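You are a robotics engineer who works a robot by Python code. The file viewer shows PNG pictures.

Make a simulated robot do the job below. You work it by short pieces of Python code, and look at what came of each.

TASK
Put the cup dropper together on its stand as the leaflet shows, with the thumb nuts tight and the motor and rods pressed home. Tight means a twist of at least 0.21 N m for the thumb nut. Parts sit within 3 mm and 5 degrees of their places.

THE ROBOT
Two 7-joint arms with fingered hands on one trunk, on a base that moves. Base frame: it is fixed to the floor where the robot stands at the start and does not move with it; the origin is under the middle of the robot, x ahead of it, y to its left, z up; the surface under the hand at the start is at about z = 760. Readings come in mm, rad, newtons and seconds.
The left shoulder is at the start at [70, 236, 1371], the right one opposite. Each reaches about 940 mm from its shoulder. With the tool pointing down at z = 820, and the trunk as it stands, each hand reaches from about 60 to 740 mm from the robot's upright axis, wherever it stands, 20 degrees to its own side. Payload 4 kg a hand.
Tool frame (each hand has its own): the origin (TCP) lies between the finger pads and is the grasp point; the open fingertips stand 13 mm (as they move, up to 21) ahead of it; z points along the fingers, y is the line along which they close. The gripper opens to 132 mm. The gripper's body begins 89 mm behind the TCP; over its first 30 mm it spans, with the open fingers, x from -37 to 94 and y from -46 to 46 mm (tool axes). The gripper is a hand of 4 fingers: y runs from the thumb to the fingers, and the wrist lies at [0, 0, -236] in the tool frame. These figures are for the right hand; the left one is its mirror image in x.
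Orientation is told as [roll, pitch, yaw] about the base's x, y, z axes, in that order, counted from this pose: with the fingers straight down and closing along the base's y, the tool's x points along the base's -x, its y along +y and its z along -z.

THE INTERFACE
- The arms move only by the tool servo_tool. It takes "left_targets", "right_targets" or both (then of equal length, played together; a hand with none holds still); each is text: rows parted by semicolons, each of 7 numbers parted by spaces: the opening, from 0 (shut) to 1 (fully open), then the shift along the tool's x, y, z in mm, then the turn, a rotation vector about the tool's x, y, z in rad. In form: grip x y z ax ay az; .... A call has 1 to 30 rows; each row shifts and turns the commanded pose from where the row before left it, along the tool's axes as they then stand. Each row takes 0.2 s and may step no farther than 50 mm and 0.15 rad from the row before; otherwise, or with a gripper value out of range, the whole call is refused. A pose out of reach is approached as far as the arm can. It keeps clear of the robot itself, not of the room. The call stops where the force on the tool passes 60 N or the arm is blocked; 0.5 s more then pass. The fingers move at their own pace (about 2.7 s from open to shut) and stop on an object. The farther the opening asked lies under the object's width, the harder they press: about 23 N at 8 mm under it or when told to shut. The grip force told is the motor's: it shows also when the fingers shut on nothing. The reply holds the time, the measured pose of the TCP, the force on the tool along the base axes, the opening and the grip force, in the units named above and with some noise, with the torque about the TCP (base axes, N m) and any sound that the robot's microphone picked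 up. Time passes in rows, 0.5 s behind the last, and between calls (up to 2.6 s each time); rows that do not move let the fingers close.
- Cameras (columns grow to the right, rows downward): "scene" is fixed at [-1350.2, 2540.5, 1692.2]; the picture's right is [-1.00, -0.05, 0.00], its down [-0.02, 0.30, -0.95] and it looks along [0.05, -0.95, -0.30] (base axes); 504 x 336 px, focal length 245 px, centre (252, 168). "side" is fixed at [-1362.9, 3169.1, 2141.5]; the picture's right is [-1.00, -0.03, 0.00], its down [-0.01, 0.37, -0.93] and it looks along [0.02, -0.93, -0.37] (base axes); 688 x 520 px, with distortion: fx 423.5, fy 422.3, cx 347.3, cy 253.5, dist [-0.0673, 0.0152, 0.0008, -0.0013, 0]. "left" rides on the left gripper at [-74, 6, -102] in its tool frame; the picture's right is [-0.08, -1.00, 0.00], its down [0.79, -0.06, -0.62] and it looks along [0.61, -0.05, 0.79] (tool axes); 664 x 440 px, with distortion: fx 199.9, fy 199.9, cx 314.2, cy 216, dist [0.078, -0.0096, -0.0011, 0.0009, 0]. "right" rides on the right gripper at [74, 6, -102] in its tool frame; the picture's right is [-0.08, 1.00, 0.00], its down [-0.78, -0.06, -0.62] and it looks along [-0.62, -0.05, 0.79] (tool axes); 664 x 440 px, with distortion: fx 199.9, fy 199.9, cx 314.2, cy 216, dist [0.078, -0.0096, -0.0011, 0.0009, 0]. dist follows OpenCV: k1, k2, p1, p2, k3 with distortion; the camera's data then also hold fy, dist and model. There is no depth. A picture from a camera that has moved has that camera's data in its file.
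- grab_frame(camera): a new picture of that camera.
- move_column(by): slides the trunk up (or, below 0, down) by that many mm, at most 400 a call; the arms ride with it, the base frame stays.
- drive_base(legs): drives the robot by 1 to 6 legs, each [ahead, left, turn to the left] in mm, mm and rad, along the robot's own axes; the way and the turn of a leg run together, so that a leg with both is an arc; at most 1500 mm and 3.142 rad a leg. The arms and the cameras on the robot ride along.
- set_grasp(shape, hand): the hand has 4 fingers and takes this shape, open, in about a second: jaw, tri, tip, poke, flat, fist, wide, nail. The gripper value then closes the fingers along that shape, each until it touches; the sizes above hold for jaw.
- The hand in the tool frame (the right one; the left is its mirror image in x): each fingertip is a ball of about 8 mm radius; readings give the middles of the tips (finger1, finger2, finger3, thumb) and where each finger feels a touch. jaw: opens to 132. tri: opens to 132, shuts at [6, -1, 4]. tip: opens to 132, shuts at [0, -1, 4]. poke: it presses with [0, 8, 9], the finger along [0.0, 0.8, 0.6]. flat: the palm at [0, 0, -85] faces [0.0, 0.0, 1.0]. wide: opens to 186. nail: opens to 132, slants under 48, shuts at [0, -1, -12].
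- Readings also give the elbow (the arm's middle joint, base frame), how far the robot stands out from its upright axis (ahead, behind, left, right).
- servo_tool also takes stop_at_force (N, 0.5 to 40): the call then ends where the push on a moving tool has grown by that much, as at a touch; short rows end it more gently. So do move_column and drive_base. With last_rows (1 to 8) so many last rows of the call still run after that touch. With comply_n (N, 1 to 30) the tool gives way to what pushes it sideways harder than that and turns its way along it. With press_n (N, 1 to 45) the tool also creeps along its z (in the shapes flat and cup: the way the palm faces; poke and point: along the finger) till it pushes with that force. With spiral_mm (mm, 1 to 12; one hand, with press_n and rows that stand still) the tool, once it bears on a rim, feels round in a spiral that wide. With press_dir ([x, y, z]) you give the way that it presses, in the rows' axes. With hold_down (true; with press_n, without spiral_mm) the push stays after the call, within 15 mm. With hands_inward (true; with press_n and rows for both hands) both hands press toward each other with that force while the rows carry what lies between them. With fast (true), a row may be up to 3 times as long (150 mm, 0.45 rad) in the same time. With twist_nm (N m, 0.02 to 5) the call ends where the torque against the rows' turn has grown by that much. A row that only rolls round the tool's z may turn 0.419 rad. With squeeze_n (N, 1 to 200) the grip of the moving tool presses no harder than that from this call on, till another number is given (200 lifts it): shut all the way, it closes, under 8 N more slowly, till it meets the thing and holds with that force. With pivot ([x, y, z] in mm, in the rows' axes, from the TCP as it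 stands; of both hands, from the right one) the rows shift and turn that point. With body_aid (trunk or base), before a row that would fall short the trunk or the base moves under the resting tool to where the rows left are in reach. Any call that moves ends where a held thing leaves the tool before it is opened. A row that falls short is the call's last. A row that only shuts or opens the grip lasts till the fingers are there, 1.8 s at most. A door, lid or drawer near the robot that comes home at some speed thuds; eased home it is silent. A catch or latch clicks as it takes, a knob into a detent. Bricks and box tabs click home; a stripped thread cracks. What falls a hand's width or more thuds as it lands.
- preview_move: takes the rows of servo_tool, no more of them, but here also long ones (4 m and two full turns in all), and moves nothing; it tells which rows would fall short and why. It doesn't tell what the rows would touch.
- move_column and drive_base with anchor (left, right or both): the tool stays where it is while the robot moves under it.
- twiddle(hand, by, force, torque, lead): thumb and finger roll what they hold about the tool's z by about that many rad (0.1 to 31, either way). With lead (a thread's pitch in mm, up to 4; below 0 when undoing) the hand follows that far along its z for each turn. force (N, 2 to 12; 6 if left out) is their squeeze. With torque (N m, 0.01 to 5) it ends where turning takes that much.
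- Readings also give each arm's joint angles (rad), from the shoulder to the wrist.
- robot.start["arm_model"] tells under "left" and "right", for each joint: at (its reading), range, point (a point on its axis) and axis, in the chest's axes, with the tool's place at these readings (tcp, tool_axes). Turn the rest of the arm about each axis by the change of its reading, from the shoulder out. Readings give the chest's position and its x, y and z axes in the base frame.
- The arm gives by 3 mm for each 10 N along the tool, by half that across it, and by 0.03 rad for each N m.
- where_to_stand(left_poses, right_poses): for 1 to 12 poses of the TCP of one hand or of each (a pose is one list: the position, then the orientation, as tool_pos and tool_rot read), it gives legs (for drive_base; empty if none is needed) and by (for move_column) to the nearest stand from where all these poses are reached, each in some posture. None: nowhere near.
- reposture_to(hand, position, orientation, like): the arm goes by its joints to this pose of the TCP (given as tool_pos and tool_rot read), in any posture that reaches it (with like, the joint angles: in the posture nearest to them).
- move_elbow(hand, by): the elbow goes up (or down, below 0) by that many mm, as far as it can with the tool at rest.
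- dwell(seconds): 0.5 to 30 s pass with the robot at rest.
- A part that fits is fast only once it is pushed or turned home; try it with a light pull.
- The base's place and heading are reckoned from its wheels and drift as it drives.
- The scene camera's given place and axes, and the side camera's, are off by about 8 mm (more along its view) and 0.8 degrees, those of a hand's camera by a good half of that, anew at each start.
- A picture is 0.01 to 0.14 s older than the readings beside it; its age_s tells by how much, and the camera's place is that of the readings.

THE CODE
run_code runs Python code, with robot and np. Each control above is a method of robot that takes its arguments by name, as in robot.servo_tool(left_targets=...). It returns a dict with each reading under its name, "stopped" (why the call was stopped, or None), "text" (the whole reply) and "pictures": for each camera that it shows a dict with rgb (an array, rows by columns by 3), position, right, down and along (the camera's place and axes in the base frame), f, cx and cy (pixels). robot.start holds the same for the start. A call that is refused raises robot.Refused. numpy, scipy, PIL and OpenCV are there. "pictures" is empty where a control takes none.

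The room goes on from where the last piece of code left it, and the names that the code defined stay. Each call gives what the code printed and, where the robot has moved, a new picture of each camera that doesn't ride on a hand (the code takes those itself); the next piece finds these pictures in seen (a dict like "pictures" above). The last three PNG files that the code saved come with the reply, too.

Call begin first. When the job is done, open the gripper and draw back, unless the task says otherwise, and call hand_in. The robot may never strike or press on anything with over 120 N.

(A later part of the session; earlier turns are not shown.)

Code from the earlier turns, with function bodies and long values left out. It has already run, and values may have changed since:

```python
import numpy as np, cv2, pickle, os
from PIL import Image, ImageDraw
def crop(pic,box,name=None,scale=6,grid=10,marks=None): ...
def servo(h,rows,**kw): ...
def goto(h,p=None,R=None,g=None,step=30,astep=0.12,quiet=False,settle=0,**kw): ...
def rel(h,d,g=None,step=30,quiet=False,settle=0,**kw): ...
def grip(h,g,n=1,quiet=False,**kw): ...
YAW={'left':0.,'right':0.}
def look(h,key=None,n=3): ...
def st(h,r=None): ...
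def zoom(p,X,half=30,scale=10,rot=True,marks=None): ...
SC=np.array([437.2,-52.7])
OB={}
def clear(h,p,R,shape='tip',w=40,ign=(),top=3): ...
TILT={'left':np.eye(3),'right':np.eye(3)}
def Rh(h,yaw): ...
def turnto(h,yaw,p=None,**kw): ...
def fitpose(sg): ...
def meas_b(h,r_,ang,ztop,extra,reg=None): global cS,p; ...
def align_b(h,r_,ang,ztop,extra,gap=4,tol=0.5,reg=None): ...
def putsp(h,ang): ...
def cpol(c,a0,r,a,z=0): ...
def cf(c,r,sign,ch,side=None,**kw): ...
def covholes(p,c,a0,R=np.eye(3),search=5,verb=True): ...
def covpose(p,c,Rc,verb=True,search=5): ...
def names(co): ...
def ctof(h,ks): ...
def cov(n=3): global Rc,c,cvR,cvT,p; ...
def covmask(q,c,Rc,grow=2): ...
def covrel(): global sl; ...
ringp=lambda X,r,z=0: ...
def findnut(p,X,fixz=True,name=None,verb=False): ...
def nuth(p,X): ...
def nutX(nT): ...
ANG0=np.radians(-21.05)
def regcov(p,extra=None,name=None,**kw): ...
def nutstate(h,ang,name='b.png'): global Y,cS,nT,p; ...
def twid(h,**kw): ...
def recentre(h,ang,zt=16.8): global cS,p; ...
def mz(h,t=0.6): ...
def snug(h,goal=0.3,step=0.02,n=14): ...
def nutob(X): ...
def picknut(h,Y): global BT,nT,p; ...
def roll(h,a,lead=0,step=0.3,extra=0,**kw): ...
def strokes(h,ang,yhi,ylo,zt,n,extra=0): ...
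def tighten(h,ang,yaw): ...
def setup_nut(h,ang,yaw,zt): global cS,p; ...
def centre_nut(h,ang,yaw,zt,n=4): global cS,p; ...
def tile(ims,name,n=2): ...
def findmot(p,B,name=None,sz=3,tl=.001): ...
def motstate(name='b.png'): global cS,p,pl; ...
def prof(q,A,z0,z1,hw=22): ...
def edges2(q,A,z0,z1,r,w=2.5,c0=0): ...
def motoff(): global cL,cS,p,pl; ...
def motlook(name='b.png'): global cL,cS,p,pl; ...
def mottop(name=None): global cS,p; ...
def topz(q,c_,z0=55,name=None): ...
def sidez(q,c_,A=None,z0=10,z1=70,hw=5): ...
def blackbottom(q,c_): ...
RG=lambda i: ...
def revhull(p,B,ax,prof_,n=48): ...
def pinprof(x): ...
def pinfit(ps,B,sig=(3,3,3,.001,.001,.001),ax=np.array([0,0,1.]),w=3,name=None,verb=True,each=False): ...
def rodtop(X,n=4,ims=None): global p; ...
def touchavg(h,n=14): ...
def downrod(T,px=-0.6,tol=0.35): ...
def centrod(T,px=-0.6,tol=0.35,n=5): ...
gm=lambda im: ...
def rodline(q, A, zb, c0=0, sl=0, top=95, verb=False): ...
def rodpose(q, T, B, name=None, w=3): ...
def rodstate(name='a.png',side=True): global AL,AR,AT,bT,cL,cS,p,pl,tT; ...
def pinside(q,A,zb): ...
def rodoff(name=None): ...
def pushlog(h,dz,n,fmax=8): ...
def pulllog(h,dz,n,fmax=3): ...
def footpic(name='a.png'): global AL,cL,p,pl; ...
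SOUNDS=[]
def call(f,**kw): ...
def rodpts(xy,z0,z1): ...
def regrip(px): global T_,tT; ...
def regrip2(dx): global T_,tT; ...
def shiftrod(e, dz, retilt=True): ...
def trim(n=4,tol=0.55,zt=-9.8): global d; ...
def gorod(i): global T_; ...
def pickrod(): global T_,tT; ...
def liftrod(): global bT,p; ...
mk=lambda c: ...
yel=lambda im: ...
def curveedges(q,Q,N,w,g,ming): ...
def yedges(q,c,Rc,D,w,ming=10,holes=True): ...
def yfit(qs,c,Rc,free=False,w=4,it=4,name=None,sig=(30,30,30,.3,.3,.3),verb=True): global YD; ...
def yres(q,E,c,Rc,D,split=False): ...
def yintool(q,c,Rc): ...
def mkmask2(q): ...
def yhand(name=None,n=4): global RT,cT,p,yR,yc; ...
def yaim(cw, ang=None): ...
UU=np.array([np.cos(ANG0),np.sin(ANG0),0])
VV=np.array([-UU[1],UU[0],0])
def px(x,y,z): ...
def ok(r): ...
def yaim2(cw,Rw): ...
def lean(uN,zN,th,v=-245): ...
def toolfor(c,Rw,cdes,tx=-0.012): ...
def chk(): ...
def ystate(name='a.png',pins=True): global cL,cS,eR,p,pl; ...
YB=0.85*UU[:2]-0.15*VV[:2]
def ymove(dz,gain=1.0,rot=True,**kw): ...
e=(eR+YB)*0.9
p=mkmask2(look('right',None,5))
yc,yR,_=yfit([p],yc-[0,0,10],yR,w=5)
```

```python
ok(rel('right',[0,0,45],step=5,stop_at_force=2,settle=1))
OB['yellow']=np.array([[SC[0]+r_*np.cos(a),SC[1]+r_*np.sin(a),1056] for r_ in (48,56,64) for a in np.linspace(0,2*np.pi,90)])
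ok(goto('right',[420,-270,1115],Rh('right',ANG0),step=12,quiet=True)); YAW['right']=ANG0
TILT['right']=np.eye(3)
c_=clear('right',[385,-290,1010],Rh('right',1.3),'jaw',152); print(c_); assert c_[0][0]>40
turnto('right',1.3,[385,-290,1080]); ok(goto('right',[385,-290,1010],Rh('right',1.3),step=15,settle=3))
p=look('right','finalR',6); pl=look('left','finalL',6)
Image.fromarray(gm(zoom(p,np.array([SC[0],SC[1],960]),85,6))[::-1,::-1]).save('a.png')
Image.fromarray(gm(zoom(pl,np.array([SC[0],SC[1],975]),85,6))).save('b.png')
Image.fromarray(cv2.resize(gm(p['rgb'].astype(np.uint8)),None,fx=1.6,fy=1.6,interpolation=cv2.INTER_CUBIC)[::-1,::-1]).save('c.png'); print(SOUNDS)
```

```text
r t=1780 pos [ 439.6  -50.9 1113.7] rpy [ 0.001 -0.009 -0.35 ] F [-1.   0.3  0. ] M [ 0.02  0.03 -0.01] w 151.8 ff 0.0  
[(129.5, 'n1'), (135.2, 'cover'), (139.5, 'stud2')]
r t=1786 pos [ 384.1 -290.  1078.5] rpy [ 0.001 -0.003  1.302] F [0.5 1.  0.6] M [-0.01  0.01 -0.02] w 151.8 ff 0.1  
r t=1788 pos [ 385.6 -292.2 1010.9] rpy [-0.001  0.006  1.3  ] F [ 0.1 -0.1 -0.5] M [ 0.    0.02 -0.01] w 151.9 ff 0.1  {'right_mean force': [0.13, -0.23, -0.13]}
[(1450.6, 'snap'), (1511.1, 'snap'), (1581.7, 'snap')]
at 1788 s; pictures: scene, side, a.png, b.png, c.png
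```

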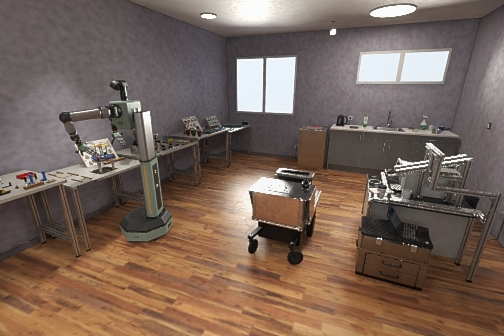

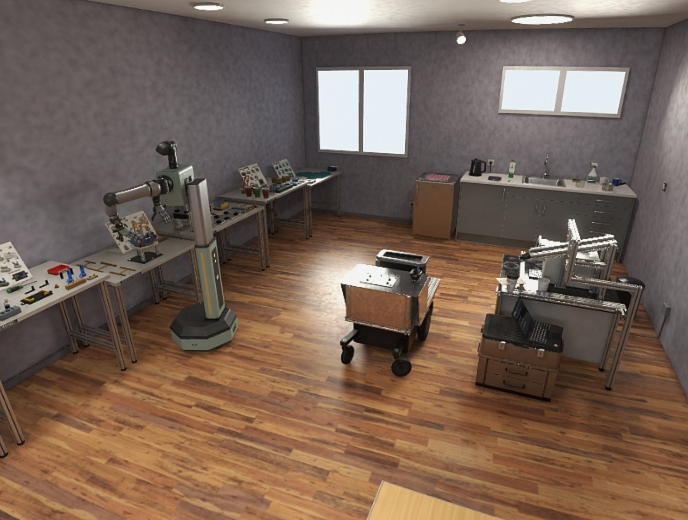

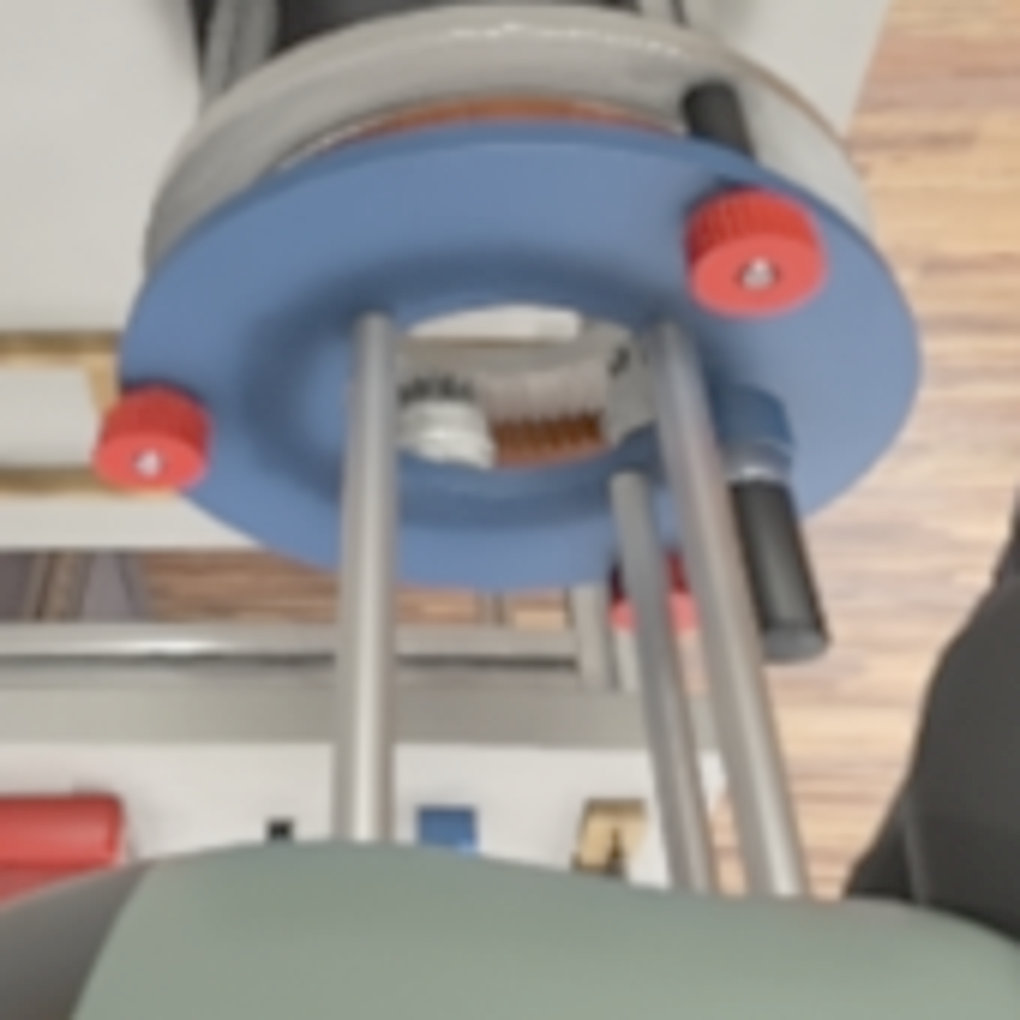

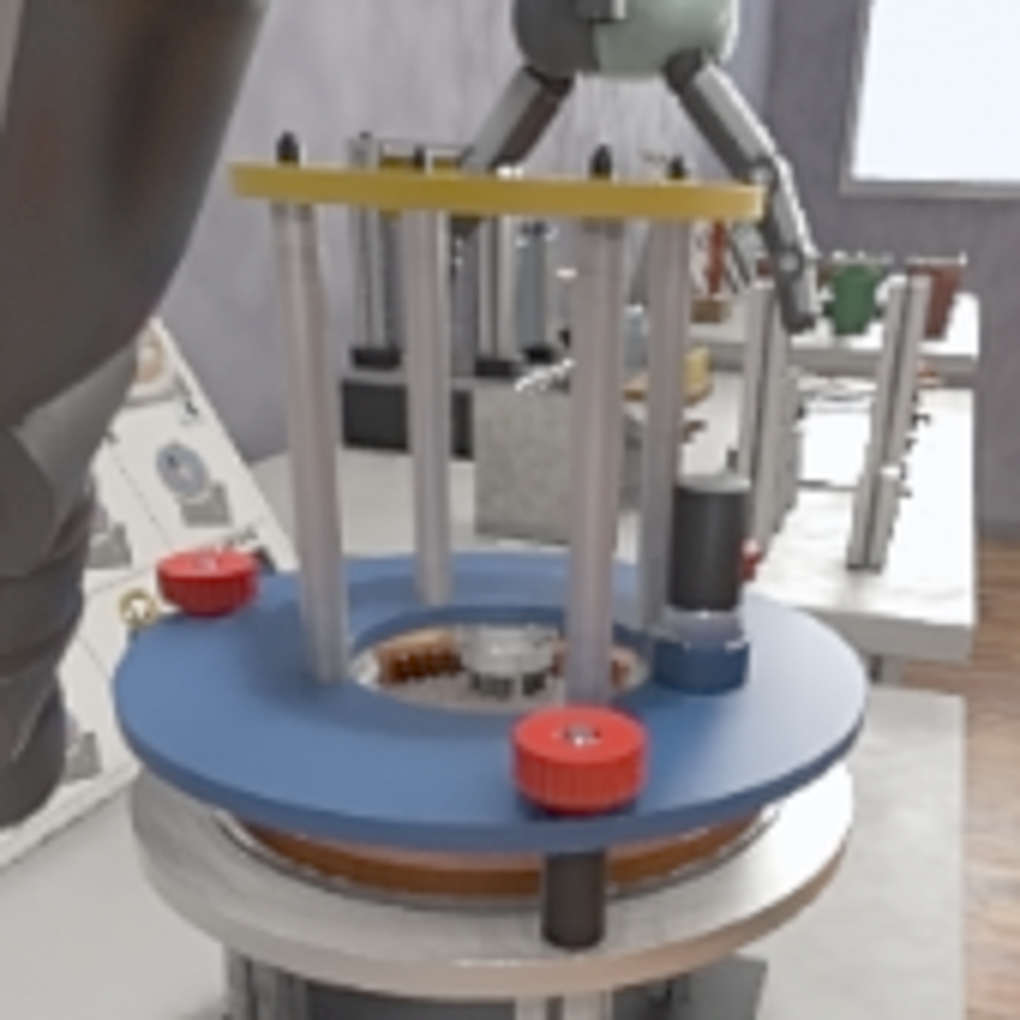

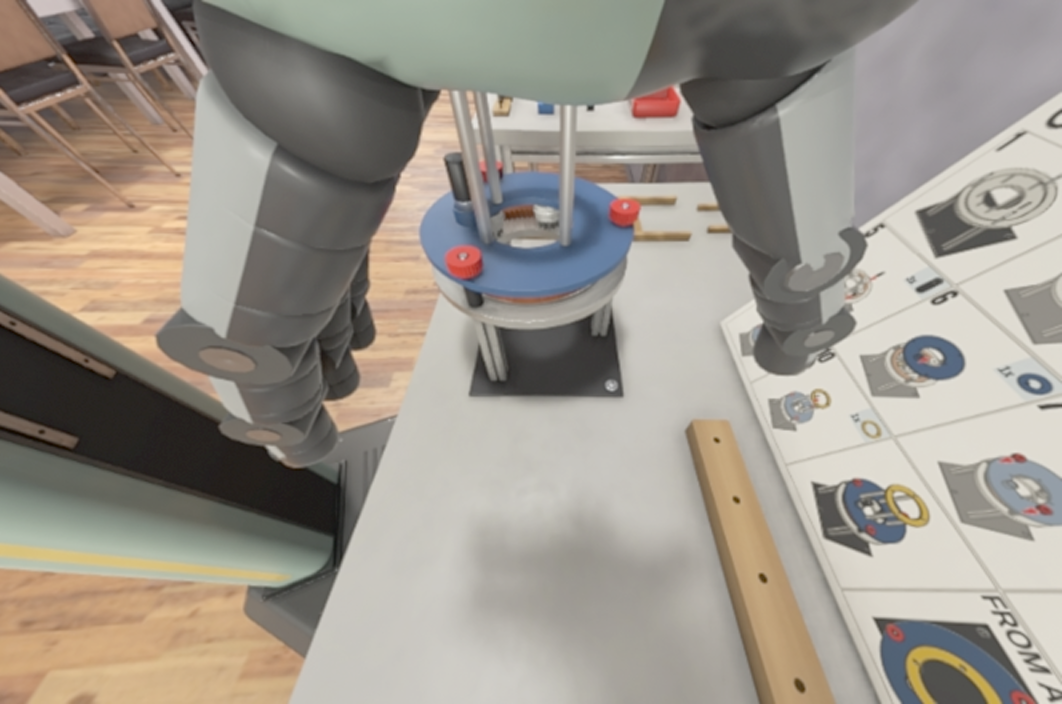

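```python
c_=clear('left',[410,250,1050],Rh('left',1.42),'tip',132); print(c_); assert c_[0][0]>40
goto('left',[410,250,1050],Rh('left',1.42),step=15,settle=1)
grip('right',1.0,2,quiet=True); goto('right',[385,-320,1085],Rh('right',1.3),step=15,settle=1)
r=call('dwell',seconds=3); print(SOUNDS)
pl=look('left',None,5); p=look('right',None,5)
tile([gm(zoom(pl,np.array([SC[0],SC[1],960]),80,6)),gm(zoom(p,np.array([SC[0],SC[1],950]),80,6))],'a.png')
Image.fromarray(cv2.resize(gm(pl['rgb'].astype(np.uint8)),None,fx=1.6,fy=1.6,interpolation=cv2.INTER_CUBIC)[::-1,::-1]).save('b.png')
```

```text
[(203.2, 'n2'), (208.4, 'cover'), (212.9, 'stud1')]
l t=1790 pos [ 408.9  250.8 1050.5] rpy [-0.002  0.48   1.42 ] F [ 0.2 -0.2 -0.2] M [ 0.01 -0.02 -0.01] w 131.8 ff 0.2  
r t=1793 pos [ 384.8 -318.7 1084.6] rpy [ 0.002 -0.005  1.299] F [ 0.3  0.6 -0.1] M [-0.02  0.01 -0.03] w 185.8 ff 0.0  
[(1450.6, 'snap'), (1511.1, 'snap'), (1581.7, 'snap')]
at 1796 s; pictures: scene, side, a.png, b.png
```

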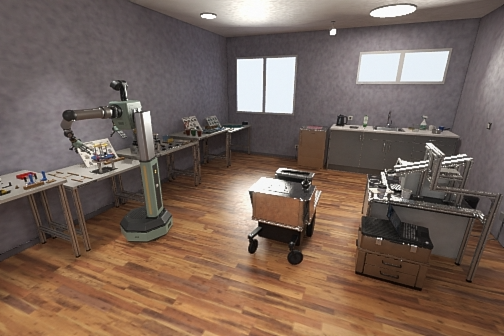

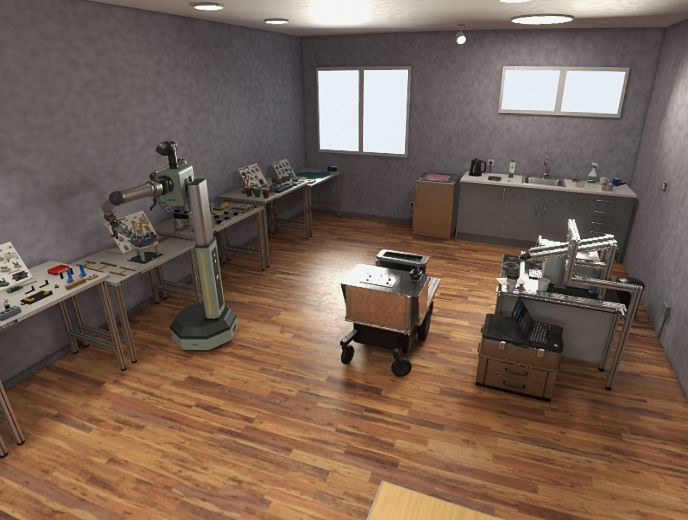

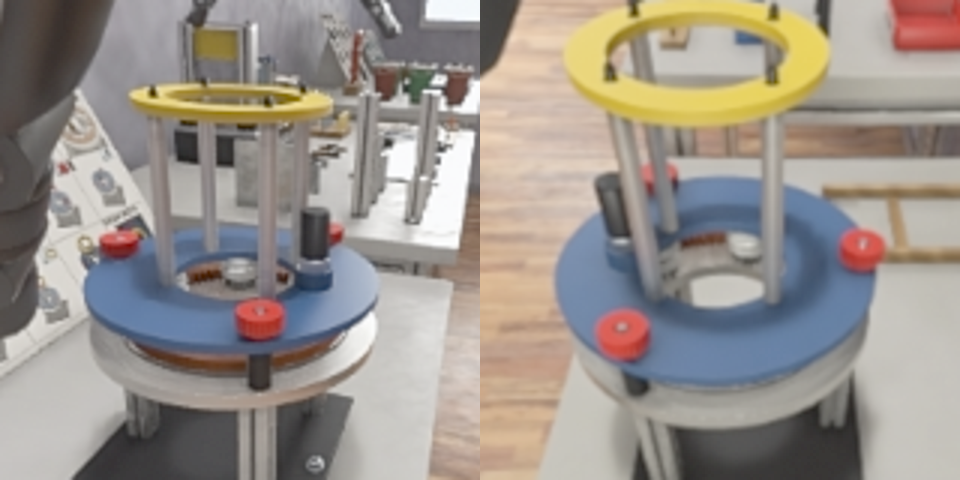

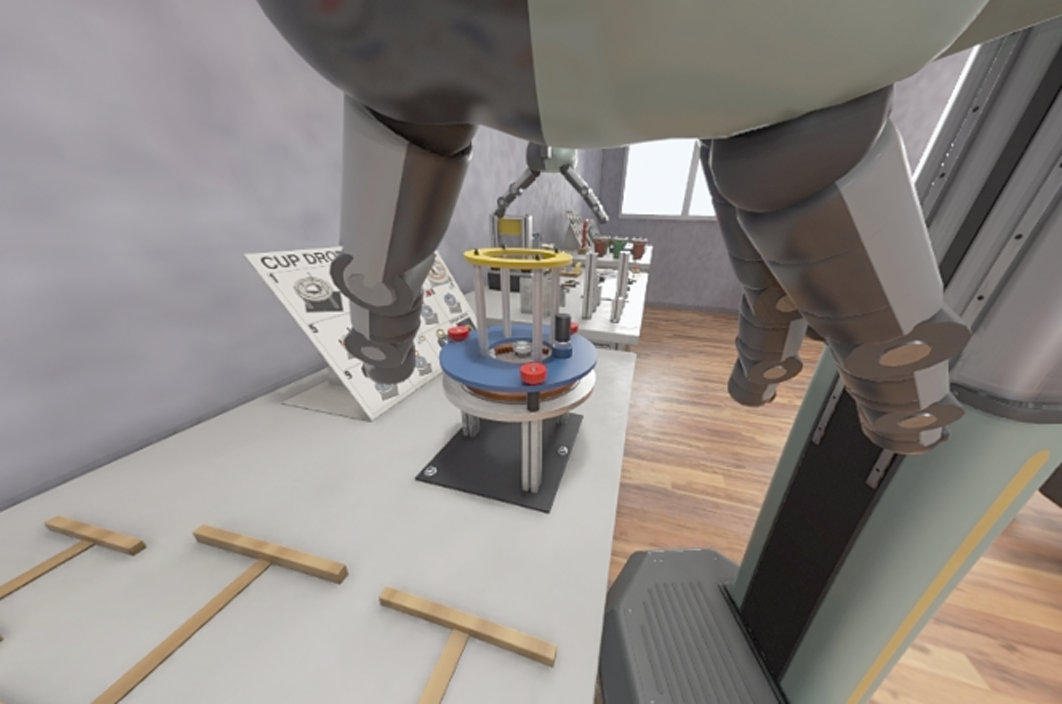

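Request:
hand_in()

```text
Handed in.
```

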